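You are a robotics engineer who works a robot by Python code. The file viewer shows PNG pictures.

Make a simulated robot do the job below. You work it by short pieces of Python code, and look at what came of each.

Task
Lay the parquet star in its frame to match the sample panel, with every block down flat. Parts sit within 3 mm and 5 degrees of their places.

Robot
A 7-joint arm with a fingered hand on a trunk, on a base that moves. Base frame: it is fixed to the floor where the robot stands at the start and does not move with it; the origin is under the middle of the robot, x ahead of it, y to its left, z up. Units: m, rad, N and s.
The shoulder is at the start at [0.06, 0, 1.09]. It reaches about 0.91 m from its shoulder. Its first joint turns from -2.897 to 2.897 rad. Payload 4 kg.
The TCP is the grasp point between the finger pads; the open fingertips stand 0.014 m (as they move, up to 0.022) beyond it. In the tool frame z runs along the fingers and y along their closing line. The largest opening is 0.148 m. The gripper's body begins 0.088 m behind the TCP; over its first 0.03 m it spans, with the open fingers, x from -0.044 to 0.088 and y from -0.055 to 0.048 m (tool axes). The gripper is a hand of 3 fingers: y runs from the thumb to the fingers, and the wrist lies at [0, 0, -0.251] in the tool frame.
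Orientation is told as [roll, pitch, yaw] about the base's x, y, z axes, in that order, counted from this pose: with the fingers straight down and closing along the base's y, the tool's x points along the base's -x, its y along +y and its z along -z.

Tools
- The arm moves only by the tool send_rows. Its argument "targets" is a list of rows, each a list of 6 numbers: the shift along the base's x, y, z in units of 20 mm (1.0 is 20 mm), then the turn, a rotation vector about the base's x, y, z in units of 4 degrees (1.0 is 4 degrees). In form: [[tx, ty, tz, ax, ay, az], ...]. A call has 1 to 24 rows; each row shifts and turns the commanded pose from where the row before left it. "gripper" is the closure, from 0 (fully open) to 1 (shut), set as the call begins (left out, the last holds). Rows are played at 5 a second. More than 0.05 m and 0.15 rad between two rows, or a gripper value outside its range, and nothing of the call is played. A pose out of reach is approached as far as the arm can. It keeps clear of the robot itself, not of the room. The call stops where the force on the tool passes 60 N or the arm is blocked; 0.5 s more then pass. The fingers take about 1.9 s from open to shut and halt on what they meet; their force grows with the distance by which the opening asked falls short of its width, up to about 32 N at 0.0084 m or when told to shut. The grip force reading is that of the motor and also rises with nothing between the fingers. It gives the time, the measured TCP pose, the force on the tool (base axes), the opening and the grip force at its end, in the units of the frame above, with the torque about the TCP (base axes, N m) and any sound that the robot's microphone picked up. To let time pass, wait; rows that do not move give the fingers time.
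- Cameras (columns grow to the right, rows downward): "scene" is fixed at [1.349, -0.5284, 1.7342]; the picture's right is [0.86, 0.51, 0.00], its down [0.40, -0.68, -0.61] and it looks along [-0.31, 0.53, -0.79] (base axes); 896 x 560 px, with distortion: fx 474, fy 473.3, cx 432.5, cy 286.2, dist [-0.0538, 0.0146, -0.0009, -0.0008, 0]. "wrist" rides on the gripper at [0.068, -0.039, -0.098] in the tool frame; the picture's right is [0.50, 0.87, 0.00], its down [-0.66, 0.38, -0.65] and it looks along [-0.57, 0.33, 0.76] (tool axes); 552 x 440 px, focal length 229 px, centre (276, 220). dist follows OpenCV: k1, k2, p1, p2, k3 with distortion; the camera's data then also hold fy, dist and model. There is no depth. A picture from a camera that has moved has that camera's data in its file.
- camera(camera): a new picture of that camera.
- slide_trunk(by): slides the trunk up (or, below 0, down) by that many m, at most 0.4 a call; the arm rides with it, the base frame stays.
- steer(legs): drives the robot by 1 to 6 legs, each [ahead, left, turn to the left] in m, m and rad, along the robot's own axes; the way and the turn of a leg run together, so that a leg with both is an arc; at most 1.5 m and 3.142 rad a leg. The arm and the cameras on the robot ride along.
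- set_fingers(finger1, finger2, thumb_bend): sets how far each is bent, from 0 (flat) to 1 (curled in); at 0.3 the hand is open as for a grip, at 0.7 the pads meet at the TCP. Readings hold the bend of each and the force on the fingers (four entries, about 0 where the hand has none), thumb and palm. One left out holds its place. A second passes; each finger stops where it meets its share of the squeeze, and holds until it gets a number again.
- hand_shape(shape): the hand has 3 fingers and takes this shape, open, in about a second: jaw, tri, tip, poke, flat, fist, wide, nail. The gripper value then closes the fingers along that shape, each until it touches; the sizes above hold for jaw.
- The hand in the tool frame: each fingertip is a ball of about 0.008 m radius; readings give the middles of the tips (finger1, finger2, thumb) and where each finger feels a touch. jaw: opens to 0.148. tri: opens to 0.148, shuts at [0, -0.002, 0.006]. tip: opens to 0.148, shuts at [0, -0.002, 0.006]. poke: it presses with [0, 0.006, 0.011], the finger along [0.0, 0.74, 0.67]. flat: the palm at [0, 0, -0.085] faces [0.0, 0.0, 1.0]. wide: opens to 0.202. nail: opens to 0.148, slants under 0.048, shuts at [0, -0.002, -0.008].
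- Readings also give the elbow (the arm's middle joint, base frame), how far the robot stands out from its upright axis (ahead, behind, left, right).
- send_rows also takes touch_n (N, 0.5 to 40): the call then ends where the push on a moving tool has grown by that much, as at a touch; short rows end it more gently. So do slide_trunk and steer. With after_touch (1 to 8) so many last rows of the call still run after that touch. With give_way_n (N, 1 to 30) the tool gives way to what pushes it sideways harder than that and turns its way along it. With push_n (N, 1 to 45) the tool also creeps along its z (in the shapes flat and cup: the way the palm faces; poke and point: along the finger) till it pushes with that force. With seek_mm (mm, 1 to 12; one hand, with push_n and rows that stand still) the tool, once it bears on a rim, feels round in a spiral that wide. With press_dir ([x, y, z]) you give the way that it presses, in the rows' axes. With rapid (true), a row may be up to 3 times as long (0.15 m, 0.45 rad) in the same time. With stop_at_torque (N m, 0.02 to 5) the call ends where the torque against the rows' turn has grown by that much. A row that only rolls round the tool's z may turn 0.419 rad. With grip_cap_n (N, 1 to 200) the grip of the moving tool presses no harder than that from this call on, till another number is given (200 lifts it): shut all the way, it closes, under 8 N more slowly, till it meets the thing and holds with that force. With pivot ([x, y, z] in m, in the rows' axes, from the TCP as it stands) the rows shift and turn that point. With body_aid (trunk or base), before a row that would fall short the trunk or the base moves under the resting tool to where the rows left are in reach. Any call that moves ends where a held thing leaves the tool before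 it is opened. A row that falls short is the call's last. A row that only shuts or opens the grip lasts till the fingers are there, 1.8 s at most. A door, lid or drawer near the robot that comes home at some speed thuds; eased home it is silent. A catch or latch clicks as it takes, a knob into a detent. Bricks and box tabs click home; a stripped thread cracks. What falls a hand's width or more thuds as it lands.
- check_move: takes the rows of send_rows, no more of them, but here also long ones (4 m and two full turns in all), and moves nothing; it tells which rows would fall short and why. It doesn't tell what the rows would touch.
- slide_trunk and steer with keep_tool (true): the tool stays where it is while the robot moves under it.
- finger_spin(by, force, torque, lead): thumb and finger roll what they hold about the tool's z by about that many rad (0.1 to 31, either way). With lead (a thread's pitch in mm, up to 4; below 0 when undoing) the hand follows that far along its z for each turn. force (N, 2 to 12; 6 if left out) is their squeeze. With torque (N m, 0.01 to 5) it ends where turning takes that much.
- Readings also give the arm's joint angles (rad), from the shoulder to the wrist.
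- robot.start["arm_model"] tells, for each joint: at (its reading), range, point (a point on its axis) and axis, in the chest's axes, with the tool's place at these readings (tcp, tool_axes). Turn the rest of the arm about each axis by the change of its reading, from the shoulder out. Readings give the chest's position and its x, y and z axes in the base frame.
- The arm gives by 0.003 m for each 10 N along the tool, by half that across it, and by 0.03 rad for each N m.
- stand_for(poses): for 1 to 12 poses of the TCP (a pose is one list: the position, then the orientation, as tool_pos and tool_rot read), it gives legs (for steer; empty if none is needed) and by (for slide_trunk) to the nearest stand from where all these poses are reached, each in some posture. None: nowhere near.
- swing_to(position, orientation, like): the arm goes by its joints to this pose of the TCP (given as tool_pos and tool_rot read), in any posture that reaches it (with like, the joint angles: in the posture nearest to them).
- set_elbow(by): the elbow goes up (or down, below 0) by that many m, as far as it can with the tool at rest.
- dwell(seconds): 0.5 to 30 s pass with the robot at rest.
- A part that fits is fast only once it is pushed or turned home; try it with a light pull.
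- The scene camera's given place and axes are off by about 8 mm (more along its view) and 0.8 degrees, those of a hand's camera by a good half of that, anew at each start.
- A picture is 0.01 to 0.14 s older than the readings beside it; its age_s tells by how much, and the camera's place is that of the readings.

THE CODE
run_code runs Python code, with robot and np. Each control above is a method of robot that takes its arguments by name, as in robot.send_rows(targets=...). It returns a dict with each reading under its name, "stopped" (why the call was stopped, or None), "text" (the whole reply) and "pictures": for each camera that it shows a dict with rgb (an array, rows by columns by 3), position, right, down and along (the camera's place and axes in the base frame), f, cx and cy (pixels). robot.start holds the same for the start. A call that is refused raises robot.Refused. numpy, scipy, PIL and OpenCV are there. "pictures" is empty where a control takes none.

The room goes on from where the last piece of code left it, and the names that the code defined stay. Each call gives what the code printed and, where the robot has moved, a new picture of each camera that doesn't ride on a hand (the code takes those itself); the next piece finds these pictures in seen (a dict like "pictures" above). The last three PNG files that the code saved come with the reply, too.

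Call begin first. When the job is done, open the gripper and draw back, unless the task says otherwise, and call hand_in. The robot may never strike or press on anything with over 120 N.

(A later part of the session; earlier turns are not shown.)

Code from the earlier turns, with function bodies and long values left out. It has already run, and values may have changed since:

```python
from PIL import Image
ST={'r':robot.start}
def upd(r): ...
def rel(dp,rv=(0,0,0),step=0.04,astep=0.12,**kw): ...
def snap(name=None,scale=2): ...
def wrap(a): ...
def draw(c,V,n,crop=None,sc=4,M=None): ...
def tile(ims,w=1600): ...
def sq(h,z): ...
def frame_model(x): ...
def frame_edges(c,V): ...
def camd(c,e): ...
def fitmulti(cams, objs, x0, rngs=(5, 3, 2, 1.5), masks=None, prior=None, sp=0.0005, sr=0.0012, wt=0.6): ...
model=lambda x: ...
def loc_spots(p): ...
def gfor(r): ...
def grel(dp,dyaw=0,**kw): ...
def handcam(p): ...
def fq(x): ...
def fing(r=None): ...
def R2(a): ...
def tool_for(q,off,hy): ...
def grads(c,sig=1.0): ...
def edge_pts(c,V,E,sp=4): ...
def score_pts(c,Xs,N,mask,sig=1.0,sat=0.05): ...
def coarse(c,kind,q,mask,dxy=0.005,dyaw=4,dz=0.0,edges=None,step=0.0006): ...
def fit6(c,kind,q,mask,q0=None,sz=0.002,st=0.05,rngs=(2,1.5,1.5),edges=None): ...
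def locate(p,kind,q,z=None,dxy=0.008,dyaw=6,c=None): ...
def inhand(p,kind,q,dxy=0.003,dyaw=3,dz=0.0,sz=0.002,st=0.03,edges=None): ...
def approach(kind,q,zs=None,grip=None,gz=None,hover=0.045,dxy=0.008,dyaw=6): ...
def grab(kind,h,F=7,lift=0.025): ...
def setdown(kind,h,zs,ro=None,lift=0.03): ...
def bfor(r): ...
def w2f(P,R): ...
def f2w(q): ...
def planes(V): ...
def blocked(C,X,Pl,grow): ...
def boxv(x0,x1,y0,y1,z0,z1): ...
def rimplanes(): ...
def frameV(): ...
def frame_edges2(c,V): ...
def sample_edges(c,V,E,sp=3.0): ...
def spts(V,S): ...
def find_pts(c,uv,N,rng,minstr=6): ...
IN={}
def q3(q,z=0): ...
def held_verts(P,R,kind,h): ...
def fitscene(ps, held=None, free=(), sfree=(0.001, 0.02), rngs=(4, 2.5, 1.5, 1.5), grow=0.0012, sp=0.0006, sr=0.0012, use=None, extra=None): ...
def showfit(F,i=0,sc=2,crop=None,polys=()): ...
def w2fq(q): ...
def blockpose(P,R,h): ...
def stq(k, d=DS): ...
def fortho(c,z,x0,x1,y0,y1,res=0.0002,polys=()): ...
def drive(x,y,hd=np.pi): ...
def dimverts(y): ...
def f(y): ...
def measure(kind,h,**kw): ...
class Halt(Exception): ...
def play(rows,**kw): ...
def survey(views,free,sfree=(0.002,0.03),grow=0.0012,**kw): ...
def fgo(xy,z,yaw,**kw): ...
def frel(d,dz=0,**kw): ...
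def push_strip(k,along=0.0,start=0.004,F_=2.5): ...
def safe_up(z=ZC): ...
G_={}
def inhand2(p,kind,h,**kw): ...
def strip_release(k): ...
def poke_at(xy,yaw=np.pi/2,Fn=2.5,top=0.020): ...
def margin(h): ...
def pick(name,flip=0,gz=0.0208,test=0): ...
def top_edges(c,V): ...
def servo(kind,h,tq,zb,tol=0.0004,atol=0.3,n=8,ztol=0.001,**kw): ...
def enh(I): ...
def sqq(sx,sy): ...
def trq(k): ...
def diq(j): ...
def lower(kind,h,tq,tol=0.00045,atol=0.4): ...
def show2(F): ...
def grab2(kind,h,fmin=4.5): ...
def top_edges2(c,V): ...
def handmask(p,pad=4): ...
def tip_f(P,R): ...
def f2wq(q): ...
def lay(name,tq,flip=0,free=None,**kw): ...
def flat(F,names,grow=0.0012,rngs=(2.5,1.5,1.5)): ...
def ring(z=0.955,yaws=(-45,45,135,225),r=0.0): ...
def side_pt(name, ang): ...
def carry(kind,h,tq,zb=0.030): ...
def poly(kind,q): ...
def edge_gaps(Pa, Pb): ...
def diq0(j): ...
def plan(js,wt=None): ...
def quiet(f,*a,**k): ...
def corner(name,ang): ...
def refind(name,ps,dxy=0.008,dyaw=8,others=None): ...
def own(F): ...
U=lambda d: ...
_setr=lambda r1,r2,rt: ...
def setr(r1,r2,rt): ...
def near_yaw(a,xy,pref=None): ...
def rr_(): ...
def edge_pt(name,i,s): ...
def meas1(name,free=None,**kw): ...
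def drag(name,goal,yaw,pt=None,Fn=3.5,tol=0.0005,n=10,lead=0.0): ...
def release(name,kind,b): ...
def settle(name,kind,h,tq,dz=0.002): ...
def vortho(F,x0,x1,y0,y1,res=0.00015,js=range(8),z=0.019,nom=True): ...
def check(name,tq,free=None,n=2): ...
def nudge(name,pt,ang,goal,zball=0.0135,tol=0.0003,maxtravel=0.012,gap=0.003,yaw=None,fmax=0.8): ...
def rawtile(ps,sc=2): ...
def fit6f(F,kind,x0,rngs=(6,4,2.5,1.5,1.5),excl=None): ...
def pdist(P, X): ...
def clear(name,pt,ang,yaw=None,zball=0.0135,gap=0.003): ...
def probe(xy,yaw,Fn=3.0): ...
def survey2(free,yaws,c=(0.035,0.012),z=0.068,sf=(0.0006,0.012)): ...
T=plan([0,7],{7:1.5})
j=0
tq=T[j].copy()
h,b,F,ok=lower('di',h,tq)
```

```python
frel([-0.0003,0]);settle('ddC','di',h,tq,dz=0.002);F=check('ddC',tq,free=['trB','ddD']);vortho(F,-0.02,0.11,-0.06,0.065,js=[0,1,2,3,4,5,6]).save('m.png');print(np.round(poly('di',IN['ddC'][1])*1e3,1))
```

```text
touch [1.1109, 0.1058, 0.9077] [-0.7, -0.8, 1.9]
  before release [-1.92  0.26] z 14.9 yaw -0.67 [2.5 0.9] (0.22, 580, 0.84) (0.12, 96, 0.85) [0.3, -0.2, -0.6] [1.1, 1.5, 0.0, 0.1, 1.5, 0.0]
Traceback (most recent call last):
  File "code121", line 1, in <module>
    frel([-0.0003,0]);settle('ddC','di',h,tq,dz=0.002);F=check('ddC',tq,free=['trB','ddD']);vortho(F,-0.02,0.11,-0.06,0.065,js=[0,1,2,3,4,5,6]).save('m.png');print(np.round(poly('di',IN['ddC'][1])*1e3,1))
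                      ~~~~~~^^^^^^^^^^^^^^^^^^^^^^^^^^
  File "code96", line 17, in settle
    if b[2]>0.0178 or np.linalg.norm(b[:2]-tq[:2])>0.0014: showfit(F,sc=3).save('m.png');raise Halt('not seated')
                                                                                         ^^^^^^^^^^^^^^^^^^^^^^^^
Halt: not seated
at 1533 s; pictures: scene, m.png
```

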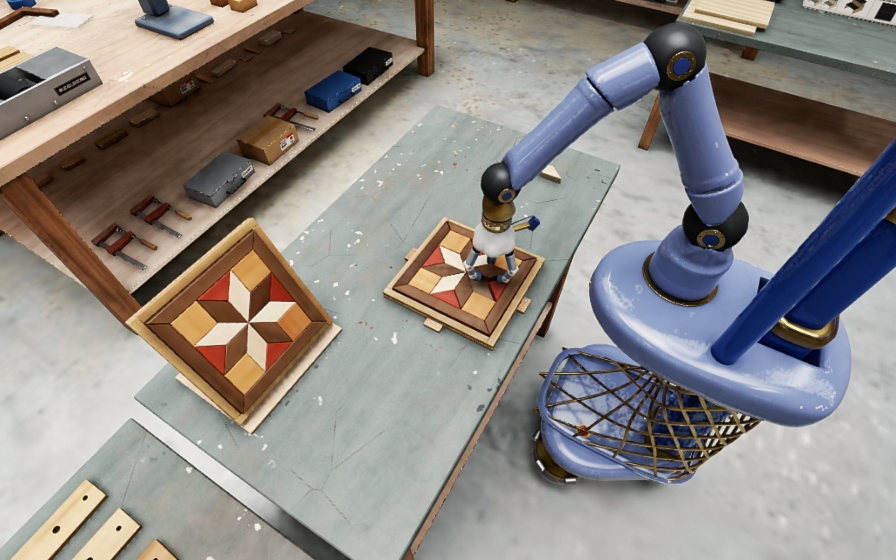

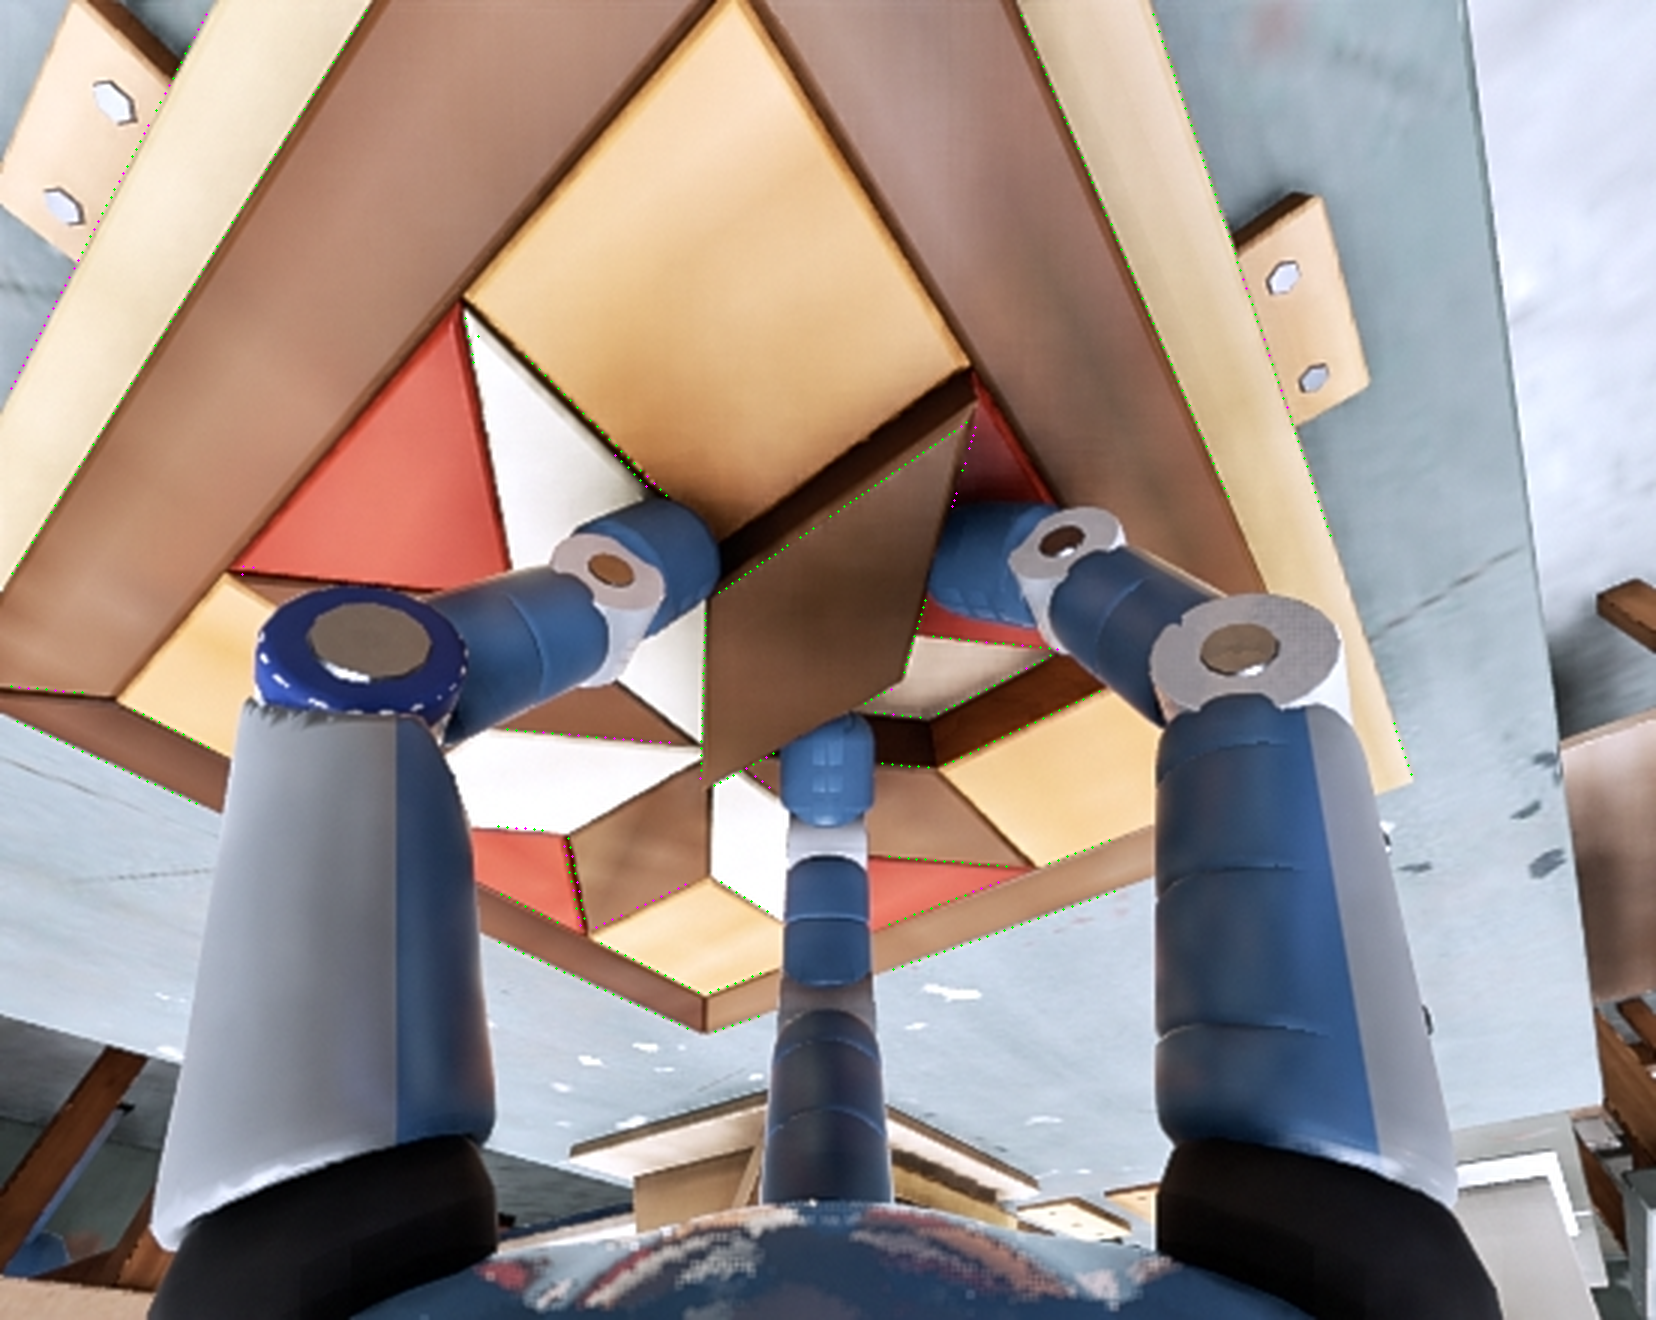

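```python
h=G_['h']
for it in range(2):
    frel([0.0007,-0.0001])
    h,b,F=measure('di',h);print(np.round((b[:2]-tq[:2])*1e3,2),round(b[2]*1e3,1),round(np.degrees(wrap(b[3]-tq[2])),2),np.round(np.degrees(b[4:]),1),F['hinfo'],ST['r']['force'],ST['r']['finger forces'])
    if b[0]-tq[0]>-0.0013: break
release('ddC','di',b);F=check('ddC',tq,free=['trB','ddD']);vortho(F,-0.02,0.11,-0.06,0.065,js=[0,1,2,3,4,5,6]).save('m.png');print(np.round(poly('di',IN['ddC'][1])*1e3,1))
```

```text
[-0.68  0.97] 15.0 -1.11 [2.4 0.9] (0.2, 98, 0.83) [0.1, 0.0, -0.3] [1.1, 1.8, 0.0, 0.0, 2.5, 0.0]
  cap 4 [0.9, 1.7, 0.0, 0.1, 1.8, 0.1] [29.  30.  29.5] None
  cap 2.5 [0.6, 1.6, 0.0, 0.1, 2.2, 0.0] [29. 30. 30.] None
  cap 1.5 [0.7, 0.9, 0.1, 0.0, 1.1, 0.0] [29.  30.7 31.6] None
  cap 1.0 [0.6, 0.7, 0.0, 0.0, 1.1, 0.1] [29.  30.7 31.6] None
  released [0.0, 0.0, 0.1, 0.0, 0.0, 0.0] [32.6 31.8 32.8] [0.0, 0.4, 0.0] None
  refind [1. 0. 2.] 0.85
  => ddC off target [0.27 0.47] 0.14 +- [0.24 0.13] (0.21, 1885, 0.83) own (110, 0.96)
     trB [80.08  0.2  89.91] (93, 0.92)
     ddD [ 19.41 -47.81 -67.89] (87, 0.81)
   ddC xyz [48.48 20.72  0.15] yaw,rx,ry [-157.51   -0.21    0.2 ] 118 0.09
[[95.3 40.3]
 [40.6 40.2]
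 [ 2.1  1.4]
 [56.8  1.6]]
at 1549 s; pictures: scene, m.png
```

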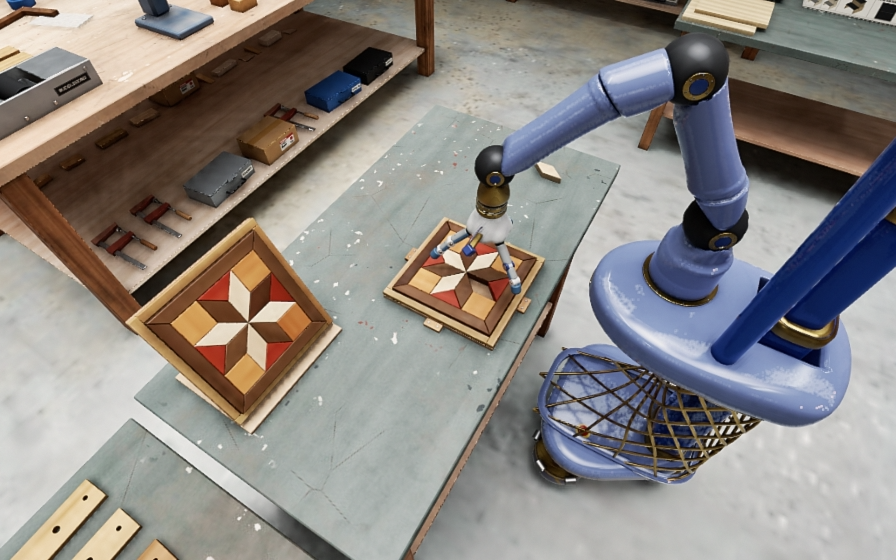

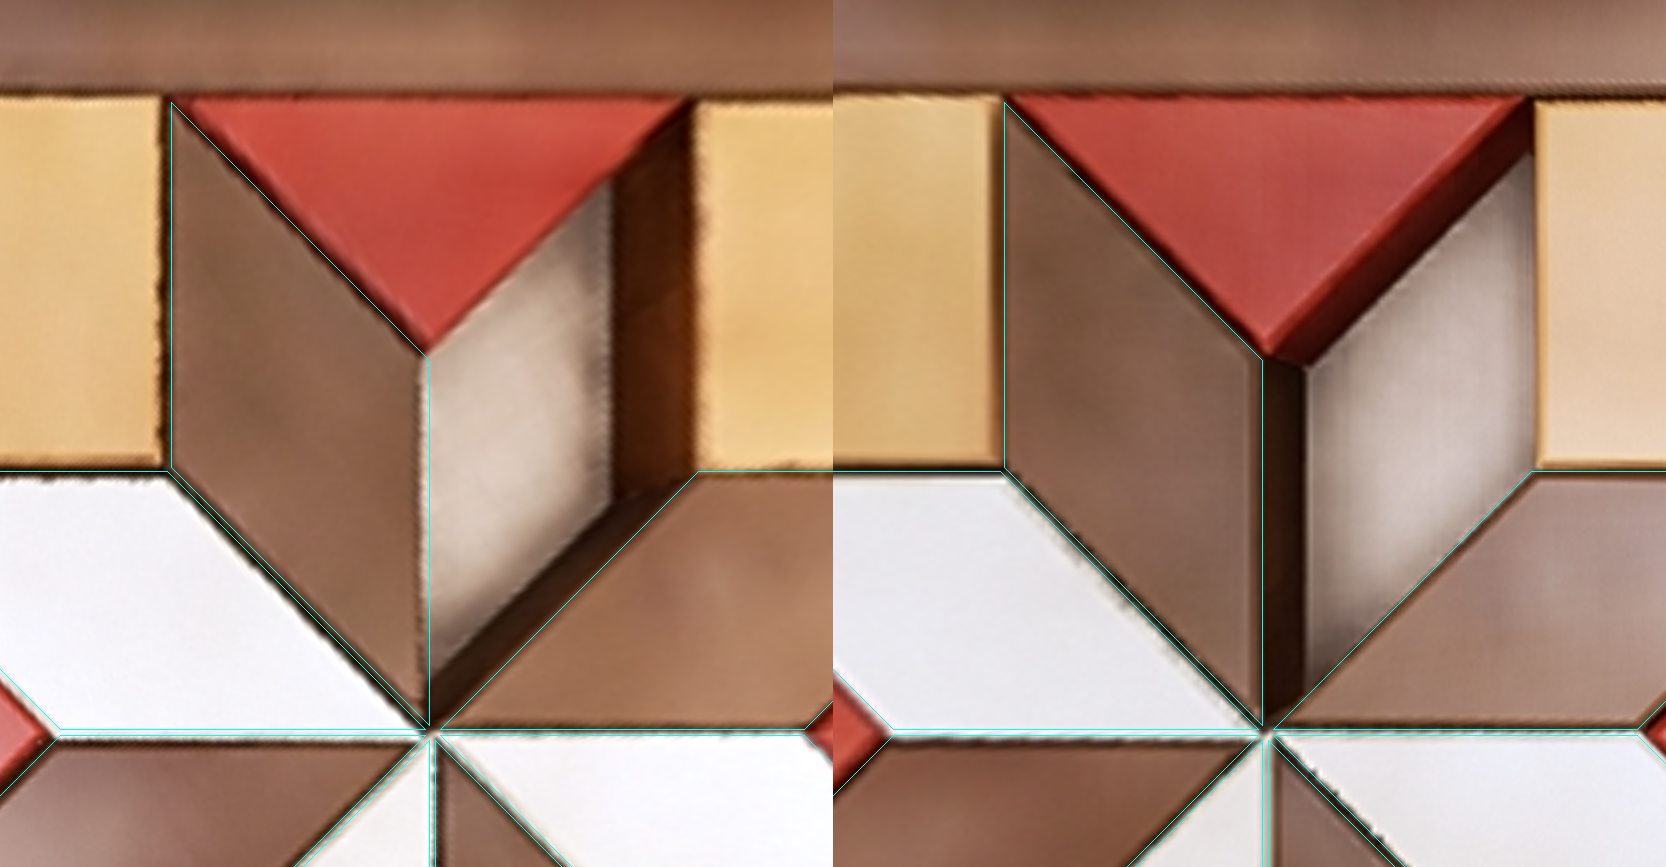

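```python
IN['dlC'][1]=np.array([0.0187,0.0478,np.radians(-112.5)]);IN['ddD'][1]=np.array([0.0199,-0.0483,np.radians(-67.9)])
F=survey2(['ddC','trB','sqB','ddD','dlC'],[0,80,160,240],c=(0.04,-0.015));show2(F)
for k,v in F['q'].items(): IN[k][1]=v
T=plan([7])
```

```text
(0.19, 3999, 0.84)
  ddC [  48.69   20.89 -157.37] -> [  47.82   20.64 -158.04] [0.2  0.1  0.19] (177, 0.67)
  trB [80.08  0.2  89.91] -> [79.9   0.17 89.98] [0.07 0.1  0.19] (201, 0.91)
  sqB [  67.46  -68.31 -179.87] -> [  67.54  -68.26 -179.92] [0.06 0.08 0.16] (228, 0.9)
  ddD [ 19.9  -48.3  -67.91] -> [ 19.9  -48.3  -67.89] [0.42 0.43 0.19] (157, 0.91)
  dlC [  18.7    47.8  -112.51] -> [  19.06   47.98 -112.81] [0.11 0.21 0.2 ] (116, 0.89)
  slot 7 dev [0.08 0.2 ] -0.35 gaps [1.4 1.9 1.3 1.6 1.4 1.4 1.7 1.5]
at 1558 s; pictures: scene, m.png
```

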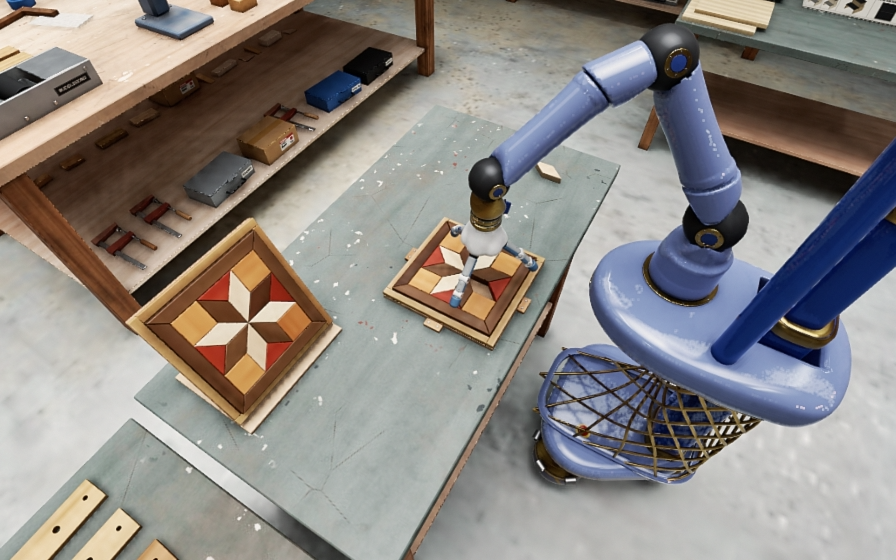

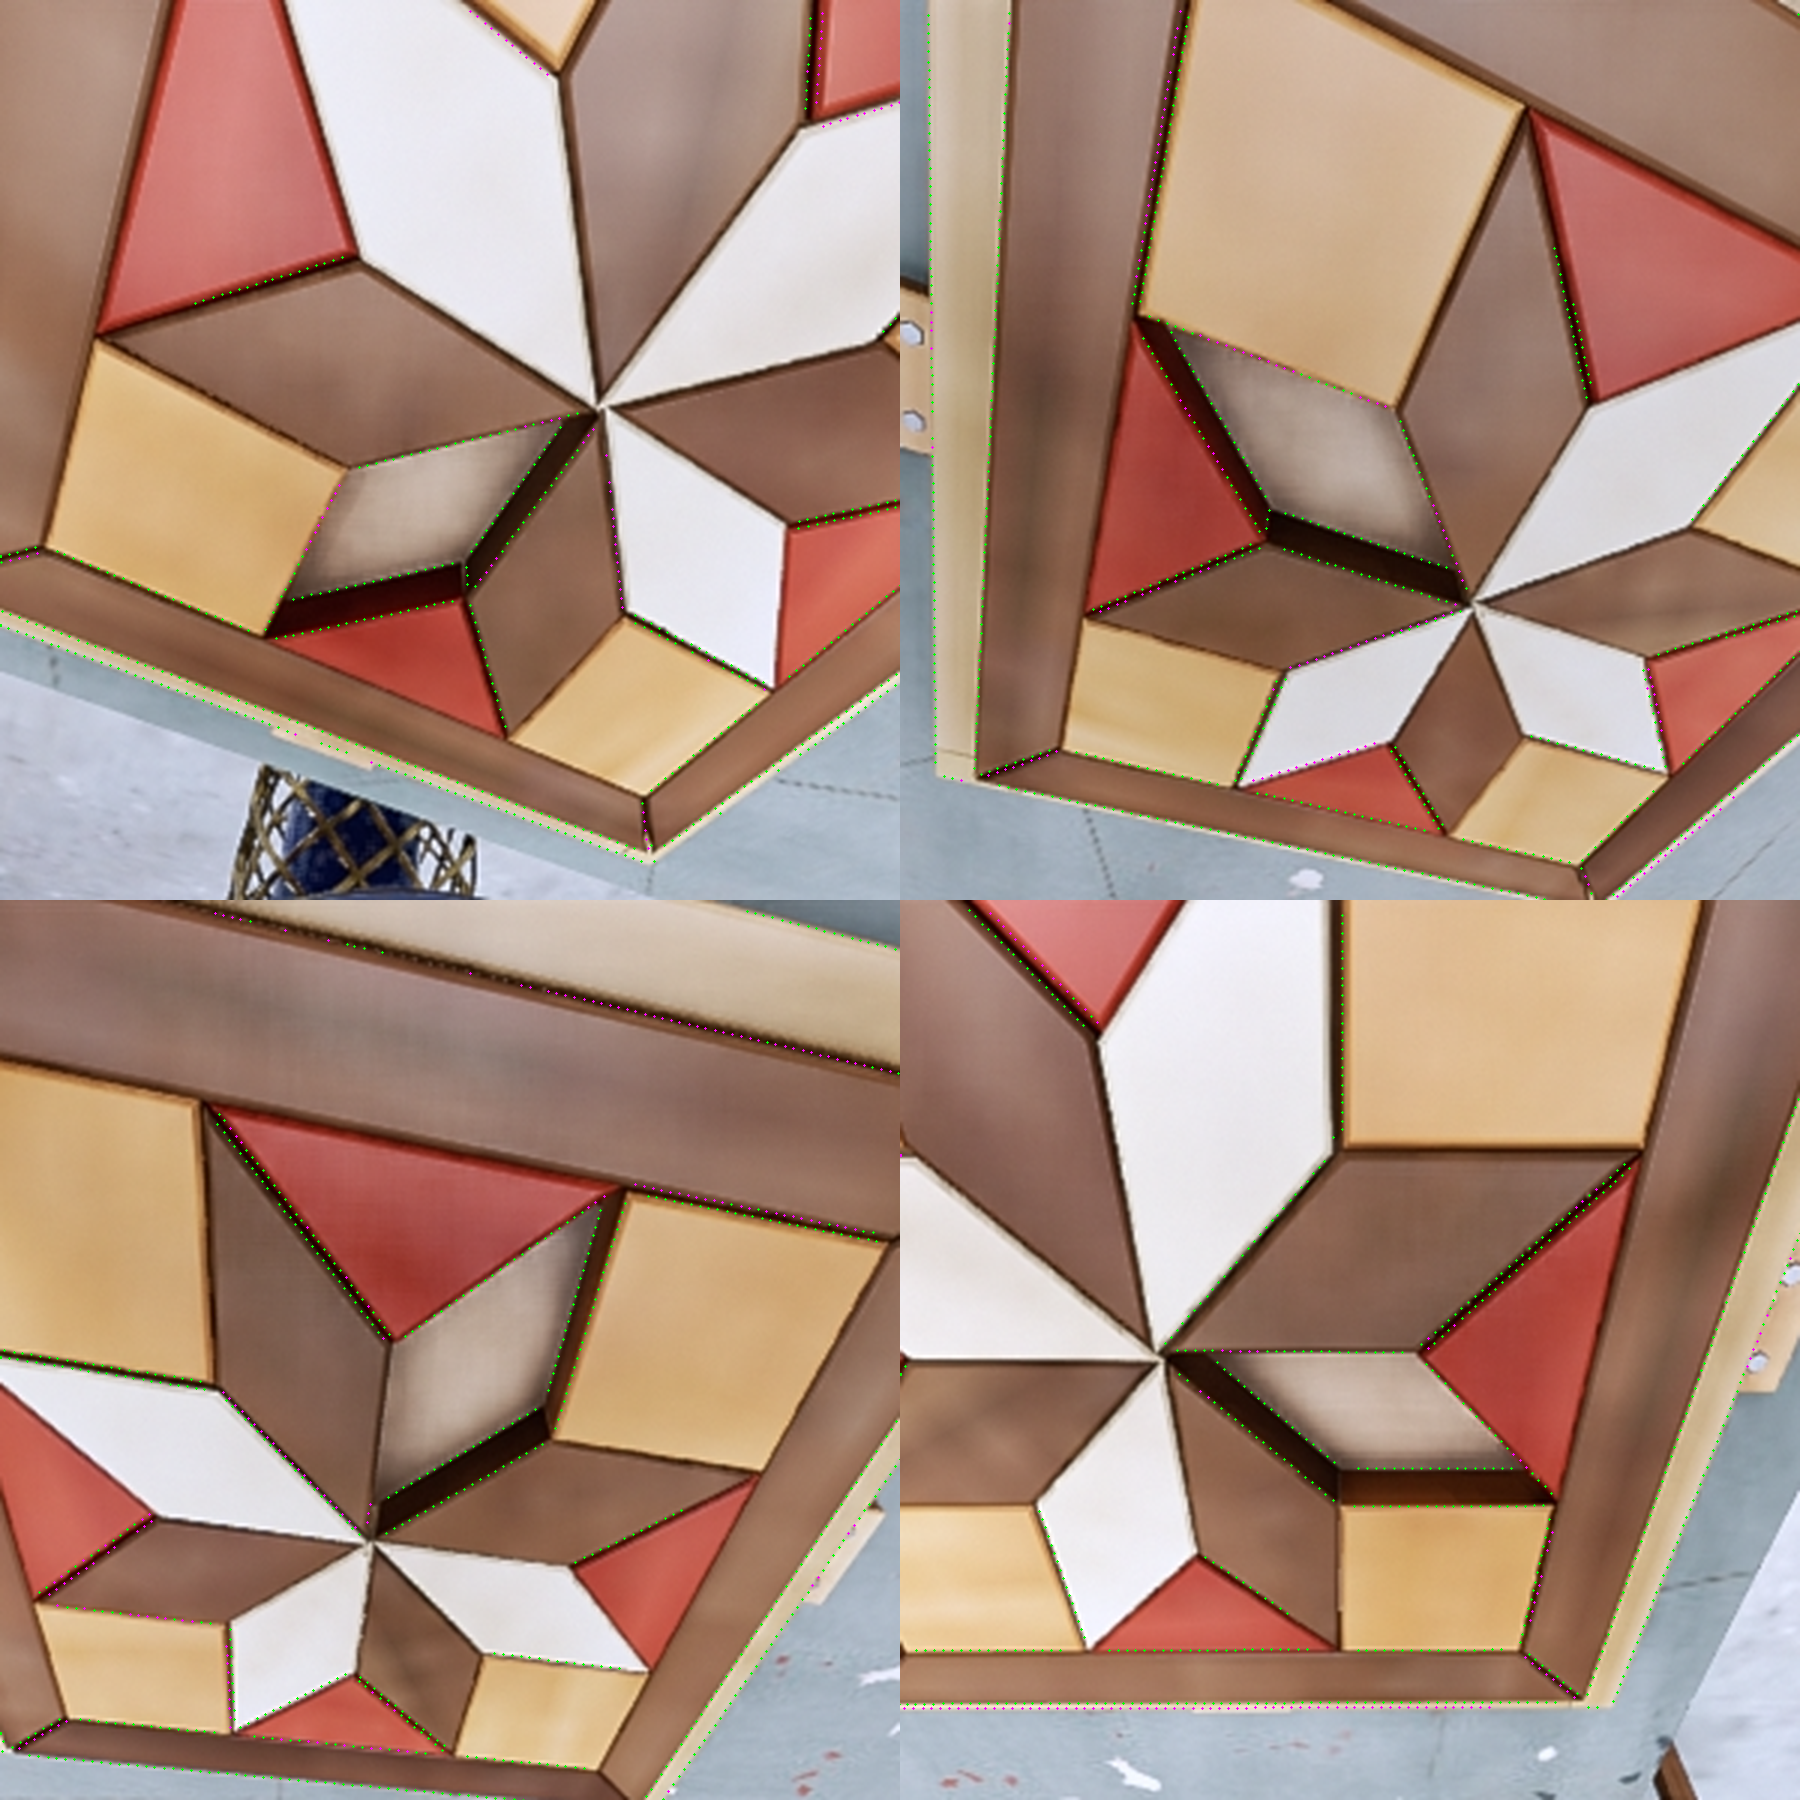

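```python
p=F['ps'][2];Fa=fitscene([p],use=['frame','stN','stB','stC','stD']);print('frame-only minus all',np.round((Fa['tp'][0][0]-F['tp'][2][0])*1e3,2))
j=7;tq=T[j].copy();tq[2]=wrap(tq[2]-np.pi+0.003);G_['tq']=tq;print(np.round(tq*[1e3,1e3,57.296],2))
rel([0,0,0],grip_cap_n=12)
h=pick('dlB',flip=np.pi)
print(ST['r']['joint angles'])
h=carry('di',h,tq,zb=0.03);h,b,F,ok=lower('di',h,tq);print(ok)
showfit(F,sc=3).save('m.png')
```

```text
frame-only minus all [ 0.09 -0.27 -0.01]
[ 47.89 -19.6  157.33]
found xyz [1.08507e+03 5.34950e+02 8.60000e-01] yaw,rx,ry [157.3] (0.12, 164, 0.96, 0.78)
  pre xyz [ -1.23  -3.25 -20.76] yaw,rx,ry [-0.15  0.16 -0.1 ] (0.12, 180, 0.96, 0.77)
  pre xyz [  0.08  -1.49 -20.18] yaw,rx,ry [-0.19  0.16 -0.09] (0.13, 173, 0.9, 0.75)
  grip 0.028 0.028 [4.3, 4.4, 0.1, 0.1, 7.3, 0.1]
  shut xyz [  0.36  -1.68 -21.26] yaw,rx,ry [-0.7   0.95 -0.7 ] (0.12, 143, 0.97, 0.68)
  lifted xyz [  0.1   -2.02 -21.45] yaw,rx,ry [-0.53 -0.27 -0.45] (0.08, 145, 0.99, 0.67) [4.3, 4.5, 0.1, 0.0, 7.3, 0.0]
  margin 3.3
[0.73, 0.531, 0.223, 1.742, -0.141, 0.887, -1.62]
  carried xyz [  0.8   -2.07 -21.44] yaw,rx,ry [-0.25  0.09 -0.59] (0.19, 141, 0.84) 0.59 [-0.202, 0.45, 0.396, 1.88, -0.229, 0.857, -0.452] [4.2, 4.4, 0.1, 0.1, 7.4, 0.1]
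  z 30.2 err [0.55 1.23] yaw 0.13 tilt [0.2 0.7] (0.15, 667, 0.81) (0.12, 97, 0.94) F [1.2, 0.4, 0.1]
  z 22.7 err [0.85 0.06] yaw 0.17 tilt [0.1 0.7] (0.15, 561, 0.84) (0.12, 97, 0.96) F [-0.1, 0.8, -0.4]
  z 22.7 err [ 0.81 -0.12] yaw 0.16 tilt [0.2 0.7] (0.16, 553, 0.84) (0.13, 97, 0.97) F [0.9, -0.7, -0.7]
  z 22.7 err [ 0.8 -0.1] yaw 0.15 tilt [0.2 0.7] (0.15, 559, 0.83) (0.13, 97, 0.97) F [-0.2, -0.3, -0.3]
  z 22.7 err [ 0.79 -0.1 ] yaw 0.14 tilt [0.2 0.7] (0.15, 554, 0.83) (0.12, 97, 0.96) F [-0.1, 0.1, -0.6]
  z 22.7 err [-0.71  0.14] yaw 0.13 tilt [0.2 0.7] (0.17, 660, 0.8) (0.12, 97, 0.96) F [0.3, -1.1, -0.6]
  z 22.9 err [-0.81  0.04] yaw 0.11 tilt [0.2 0.7] (0.17, 667, 0.79) (0.13, 97, 0.95) F [0.5, 0.0, 0.0]
  z 22.9 err [-0.8   0.03] yaw 0.12 tilt [0.2 0.7] (0.17, 665, 0.79) (0.13, 97, 0.94) F [0.5, 0.0, 0.0]
  z 15.8 err [-0.37 -0.22] yaw 0.11 tilt [0.2 0.7] (0.18, 617, 0.82) (0.14, 97, 0.95) F [0.2, 0.3, -0.8]
True
at 1580 s; pictures: scene, m.png
```

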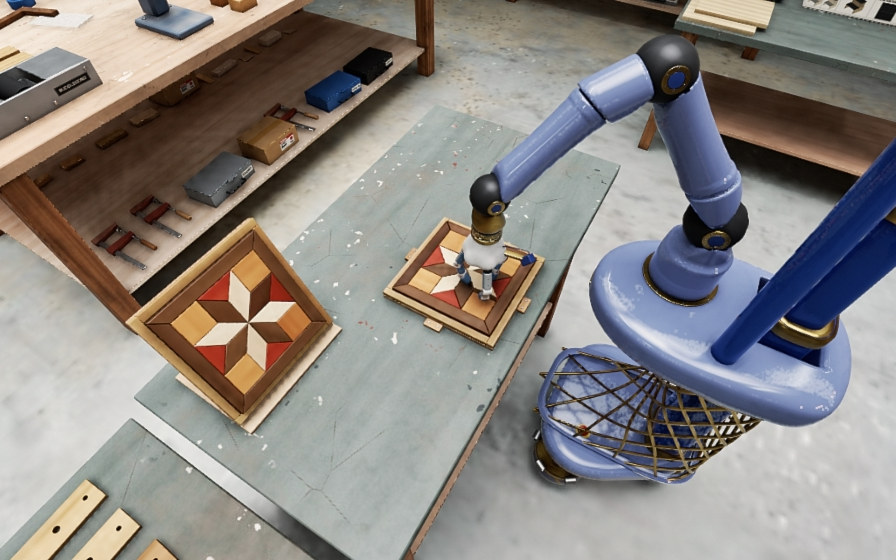

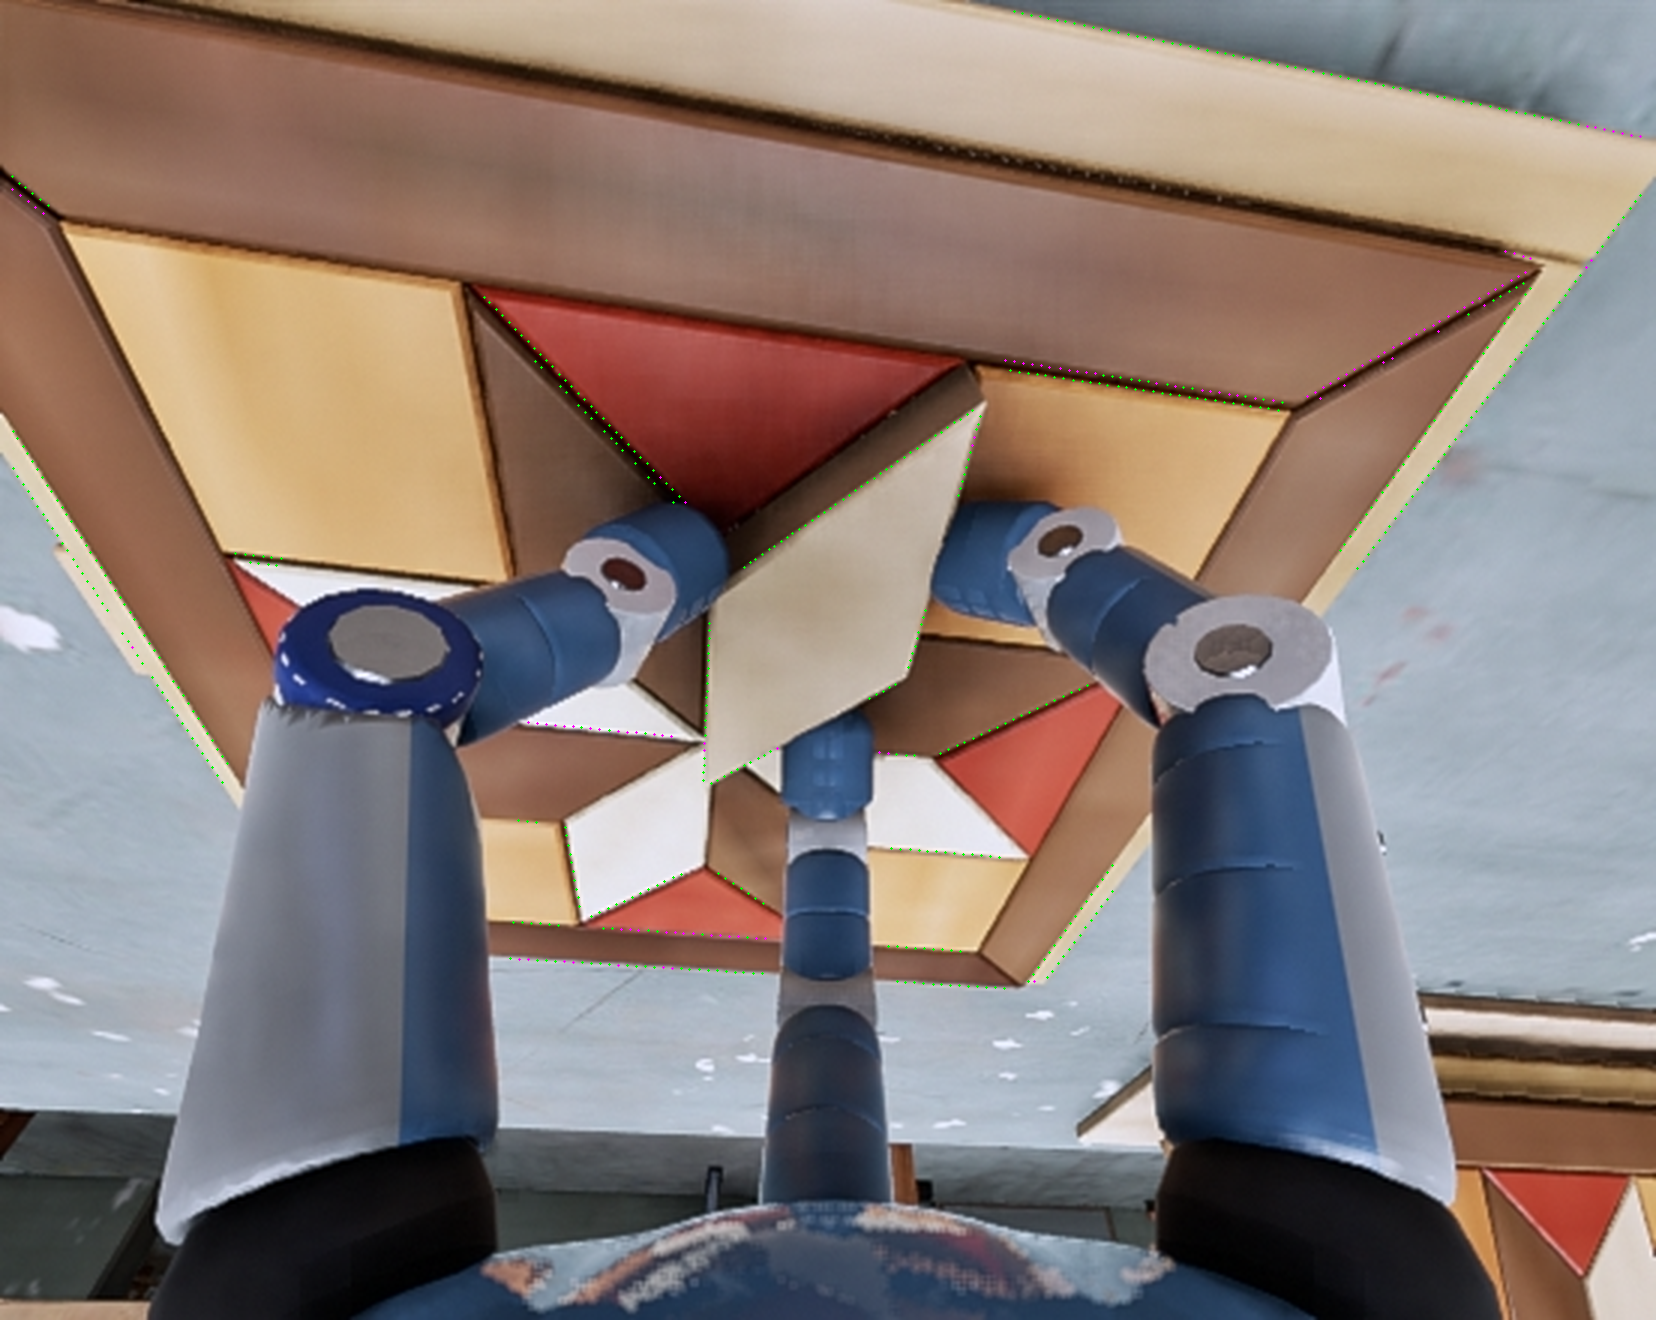

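```python
settle('dlB','di',h,tq,dz=0.0015)
upd(robot.hand_shape(shape='wide'));ps=[]
for y in (150,240,60,-30): fgo((0,0),0.085,np.radians(y));ps.append(snap())
F=fitscene(ps,use=['frame']);F['ps']=ps;print(F['info'])
NOM={}
for k,(kind,q) in IN.items():
    a=np.arctan2(q[1],q[0]);r={'st':0.1086,'sq':0.0676*2**.5,'tr':0.0792,'di':0.05174}[kind];o={'st':0,'tr':0,'sq':np.pi/4,'di':np.pi/8}[kind];stp=np.pi/4 if kind=='di' else np.pi/2
    a=o+np.round((a-o)/stp)*stp;yo=np.pi/8 if kind=='di' else 0;NOM[k]=np.array([r*np.cos(a),r*np.sin(a),yo+np.round((q[2]-yo)/stp)*stp])
def full(F,res=0.0003,lim=0.135,z=0.019,nom=True):
    ims=[fortho(c,z,-lim,lim,-lim,lim,res,[poly(IN[k][0],NOM[k]) for k in IN] if nom else []) for c in F['cams']];w=ims[0].width
    O=Image.new('RGB',(2*w,w*((len(ims)+1)//2)))
    for i,m in enumerate(ims): O.paste(m,(w*(i%2),w*(i//2)))
    return O
full(F).save('m.png');print(len(IN))
```

```text
before release [0.29 0.02] z 13.5 yaw 0.1 [0.1 0.7] (0.19, 533, 0.83) (0.12, 98, 0.97) [0.4, -0.5, 1.0] [4.1, 4.9, 0.0, 0.1, 7.4, 0.1]
  cap 4 [1.0, 0.9, 0.0, 0.0, 1.7, 0.0] [29.8 29.7 29.3] None
  cap 2.5 [0.6, 0.7, 0.0, 0.0, 1.1, 0.0] [30.3 29.7 30.7] None
  cap 1.5 [0.5, 0.5, 0.0, 0.0, 0.9, 0.1] [31.  29.7 30.7] None
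  cap 1.0 [0.4, 0.5, 0.0, 0.1, 0.9, 0.0] [31.  29.7 30.7] None
  released [0.0, 0.0, 0.0, 0.0, 0.0, 0.0] [31.  32.9 32.4] [0.1, 1.3, 0.2] None
(0.17, 1066, 0.91)
20
at 1598 s; pictures: scene, m.png
```

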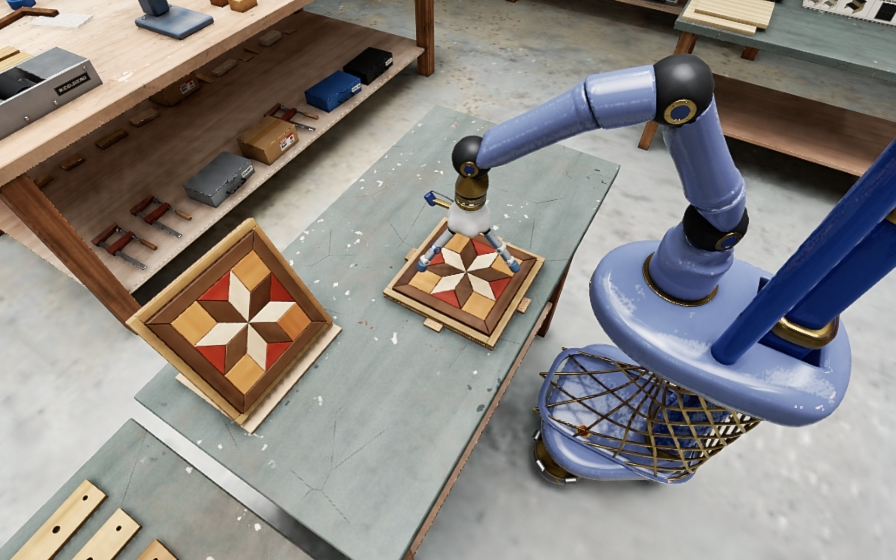

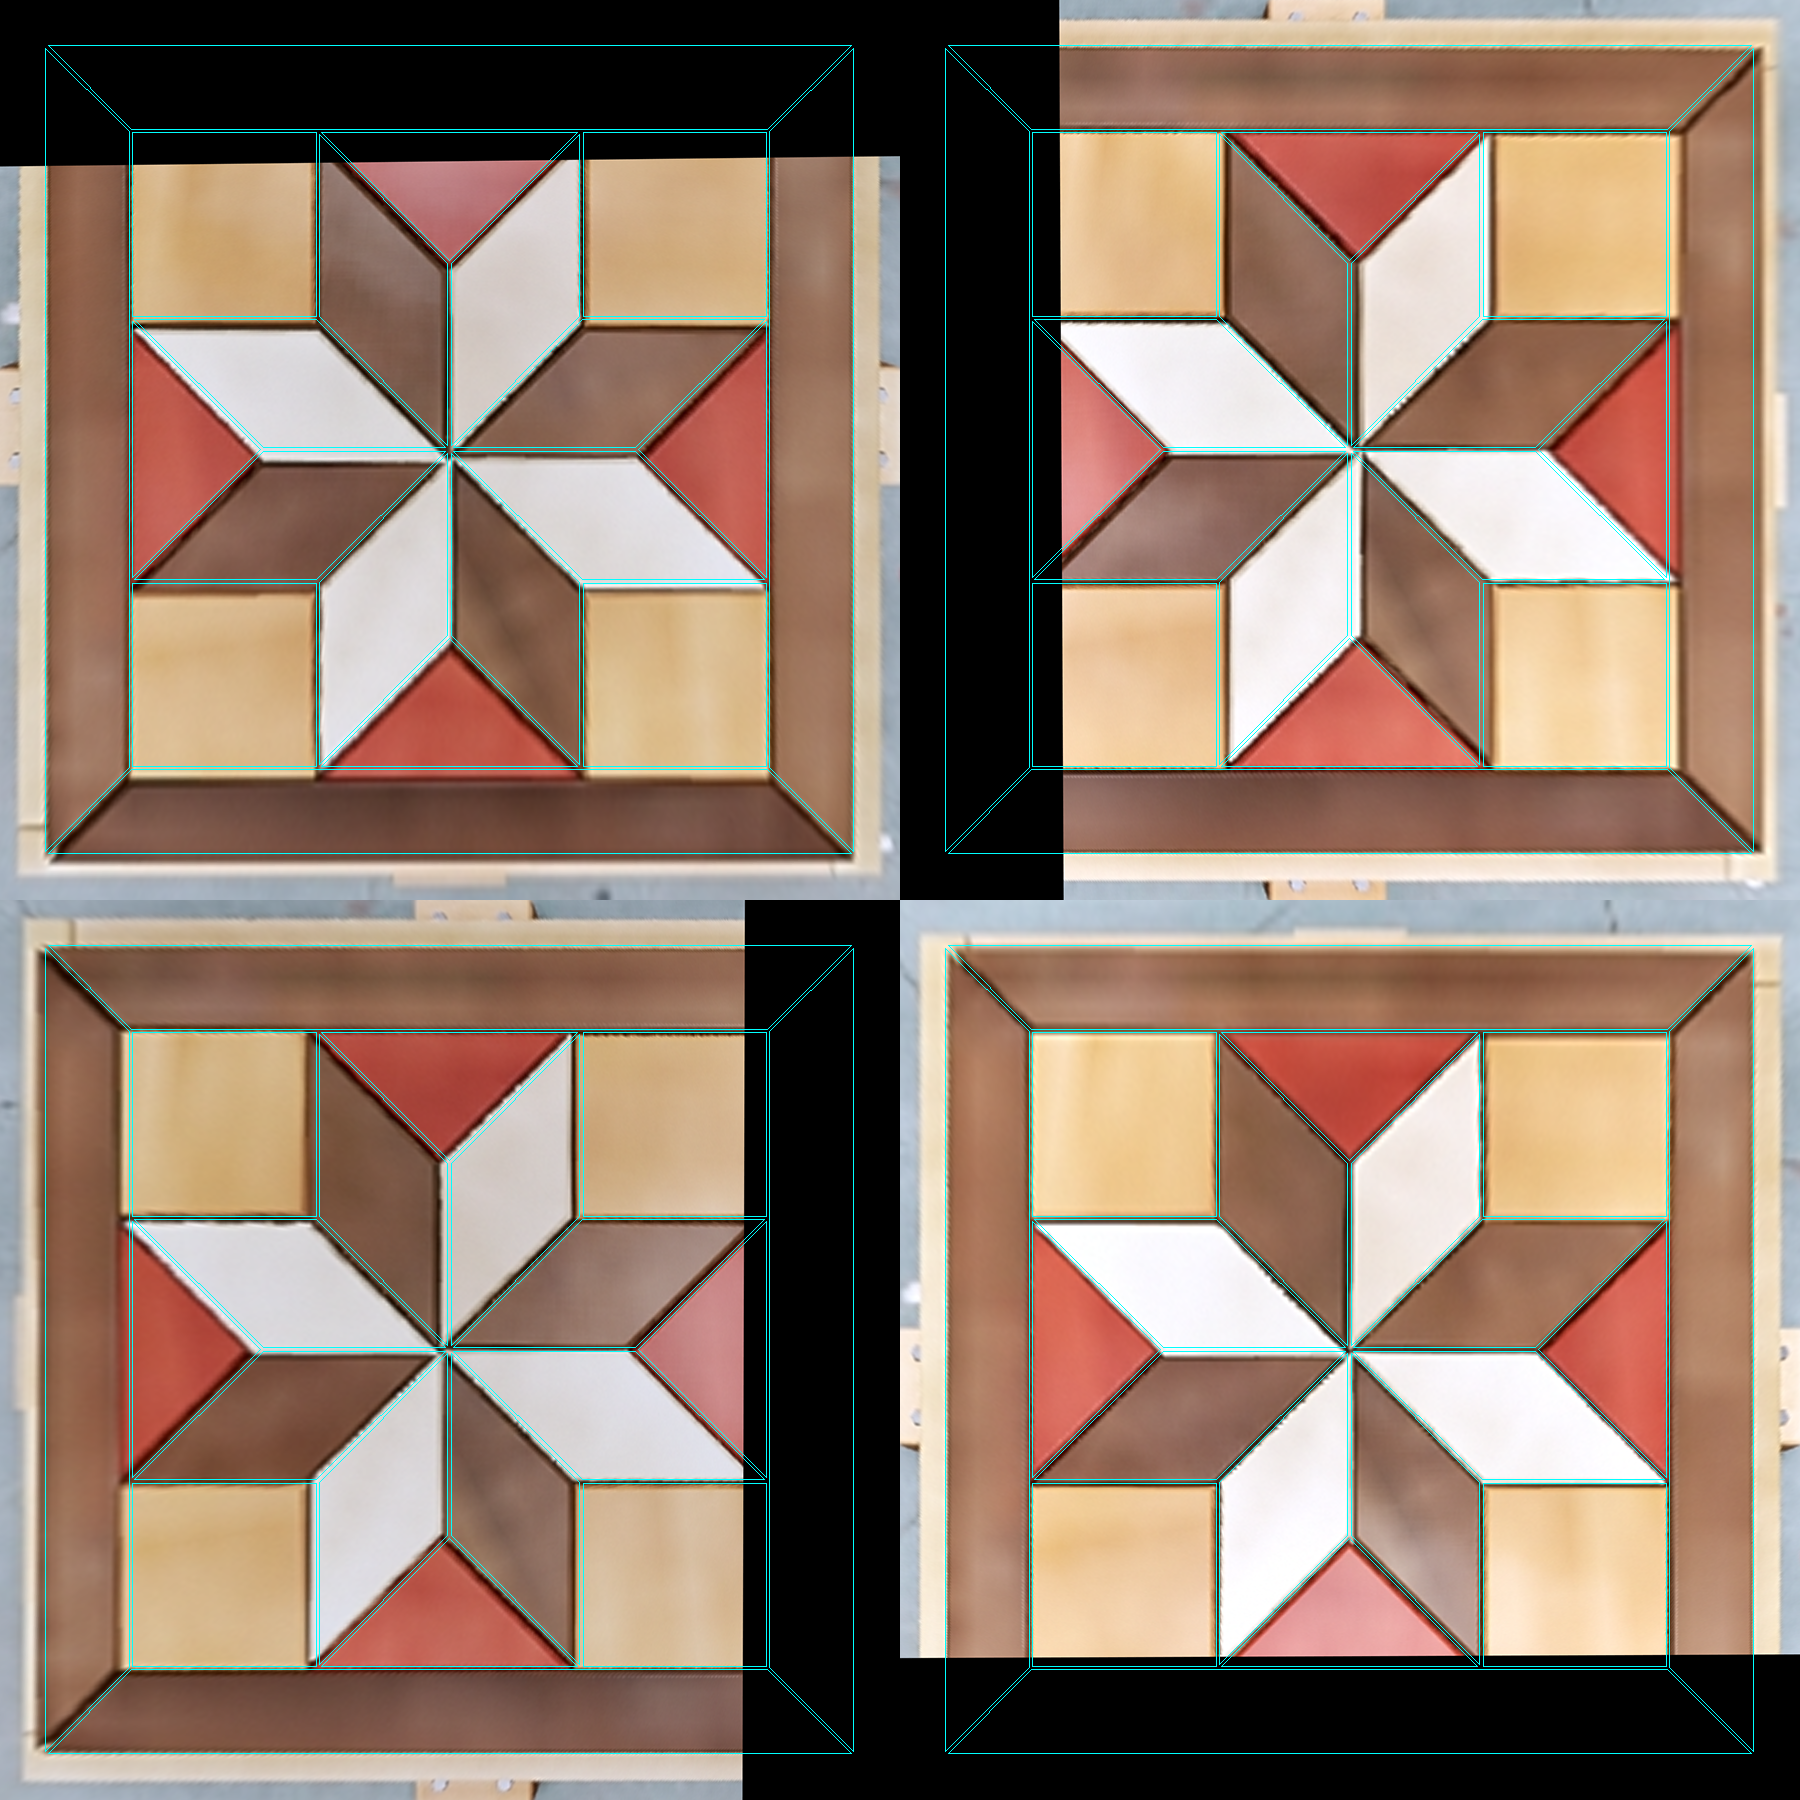

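```python
ps=[]
for y in (-30,60,150,240):
    d=U(y+210) if False else np.array([np.cos(np.radians(y+210)),np.sin(np.radians(y+210))])
    fgo(d*0.058,0.075,np.radians(y));ps.append(snap())
F=fitscene(ps,use=['frame']);F['ps']=ps;print(F['info'],np.round(F['e'][:,:3]*1e3,2))
full(F).save('m.png')
```

```text
(0.06, 815, 0.97) [[-0.04  0.18 -0.09]
 [ 0.35 -0.07 -0.4 ]
 [ 0.06 -0.29 -0.4 ]
 [-0.07 -0.01 -0.55]]
at 1607 s; pictures: scene, m.png
```

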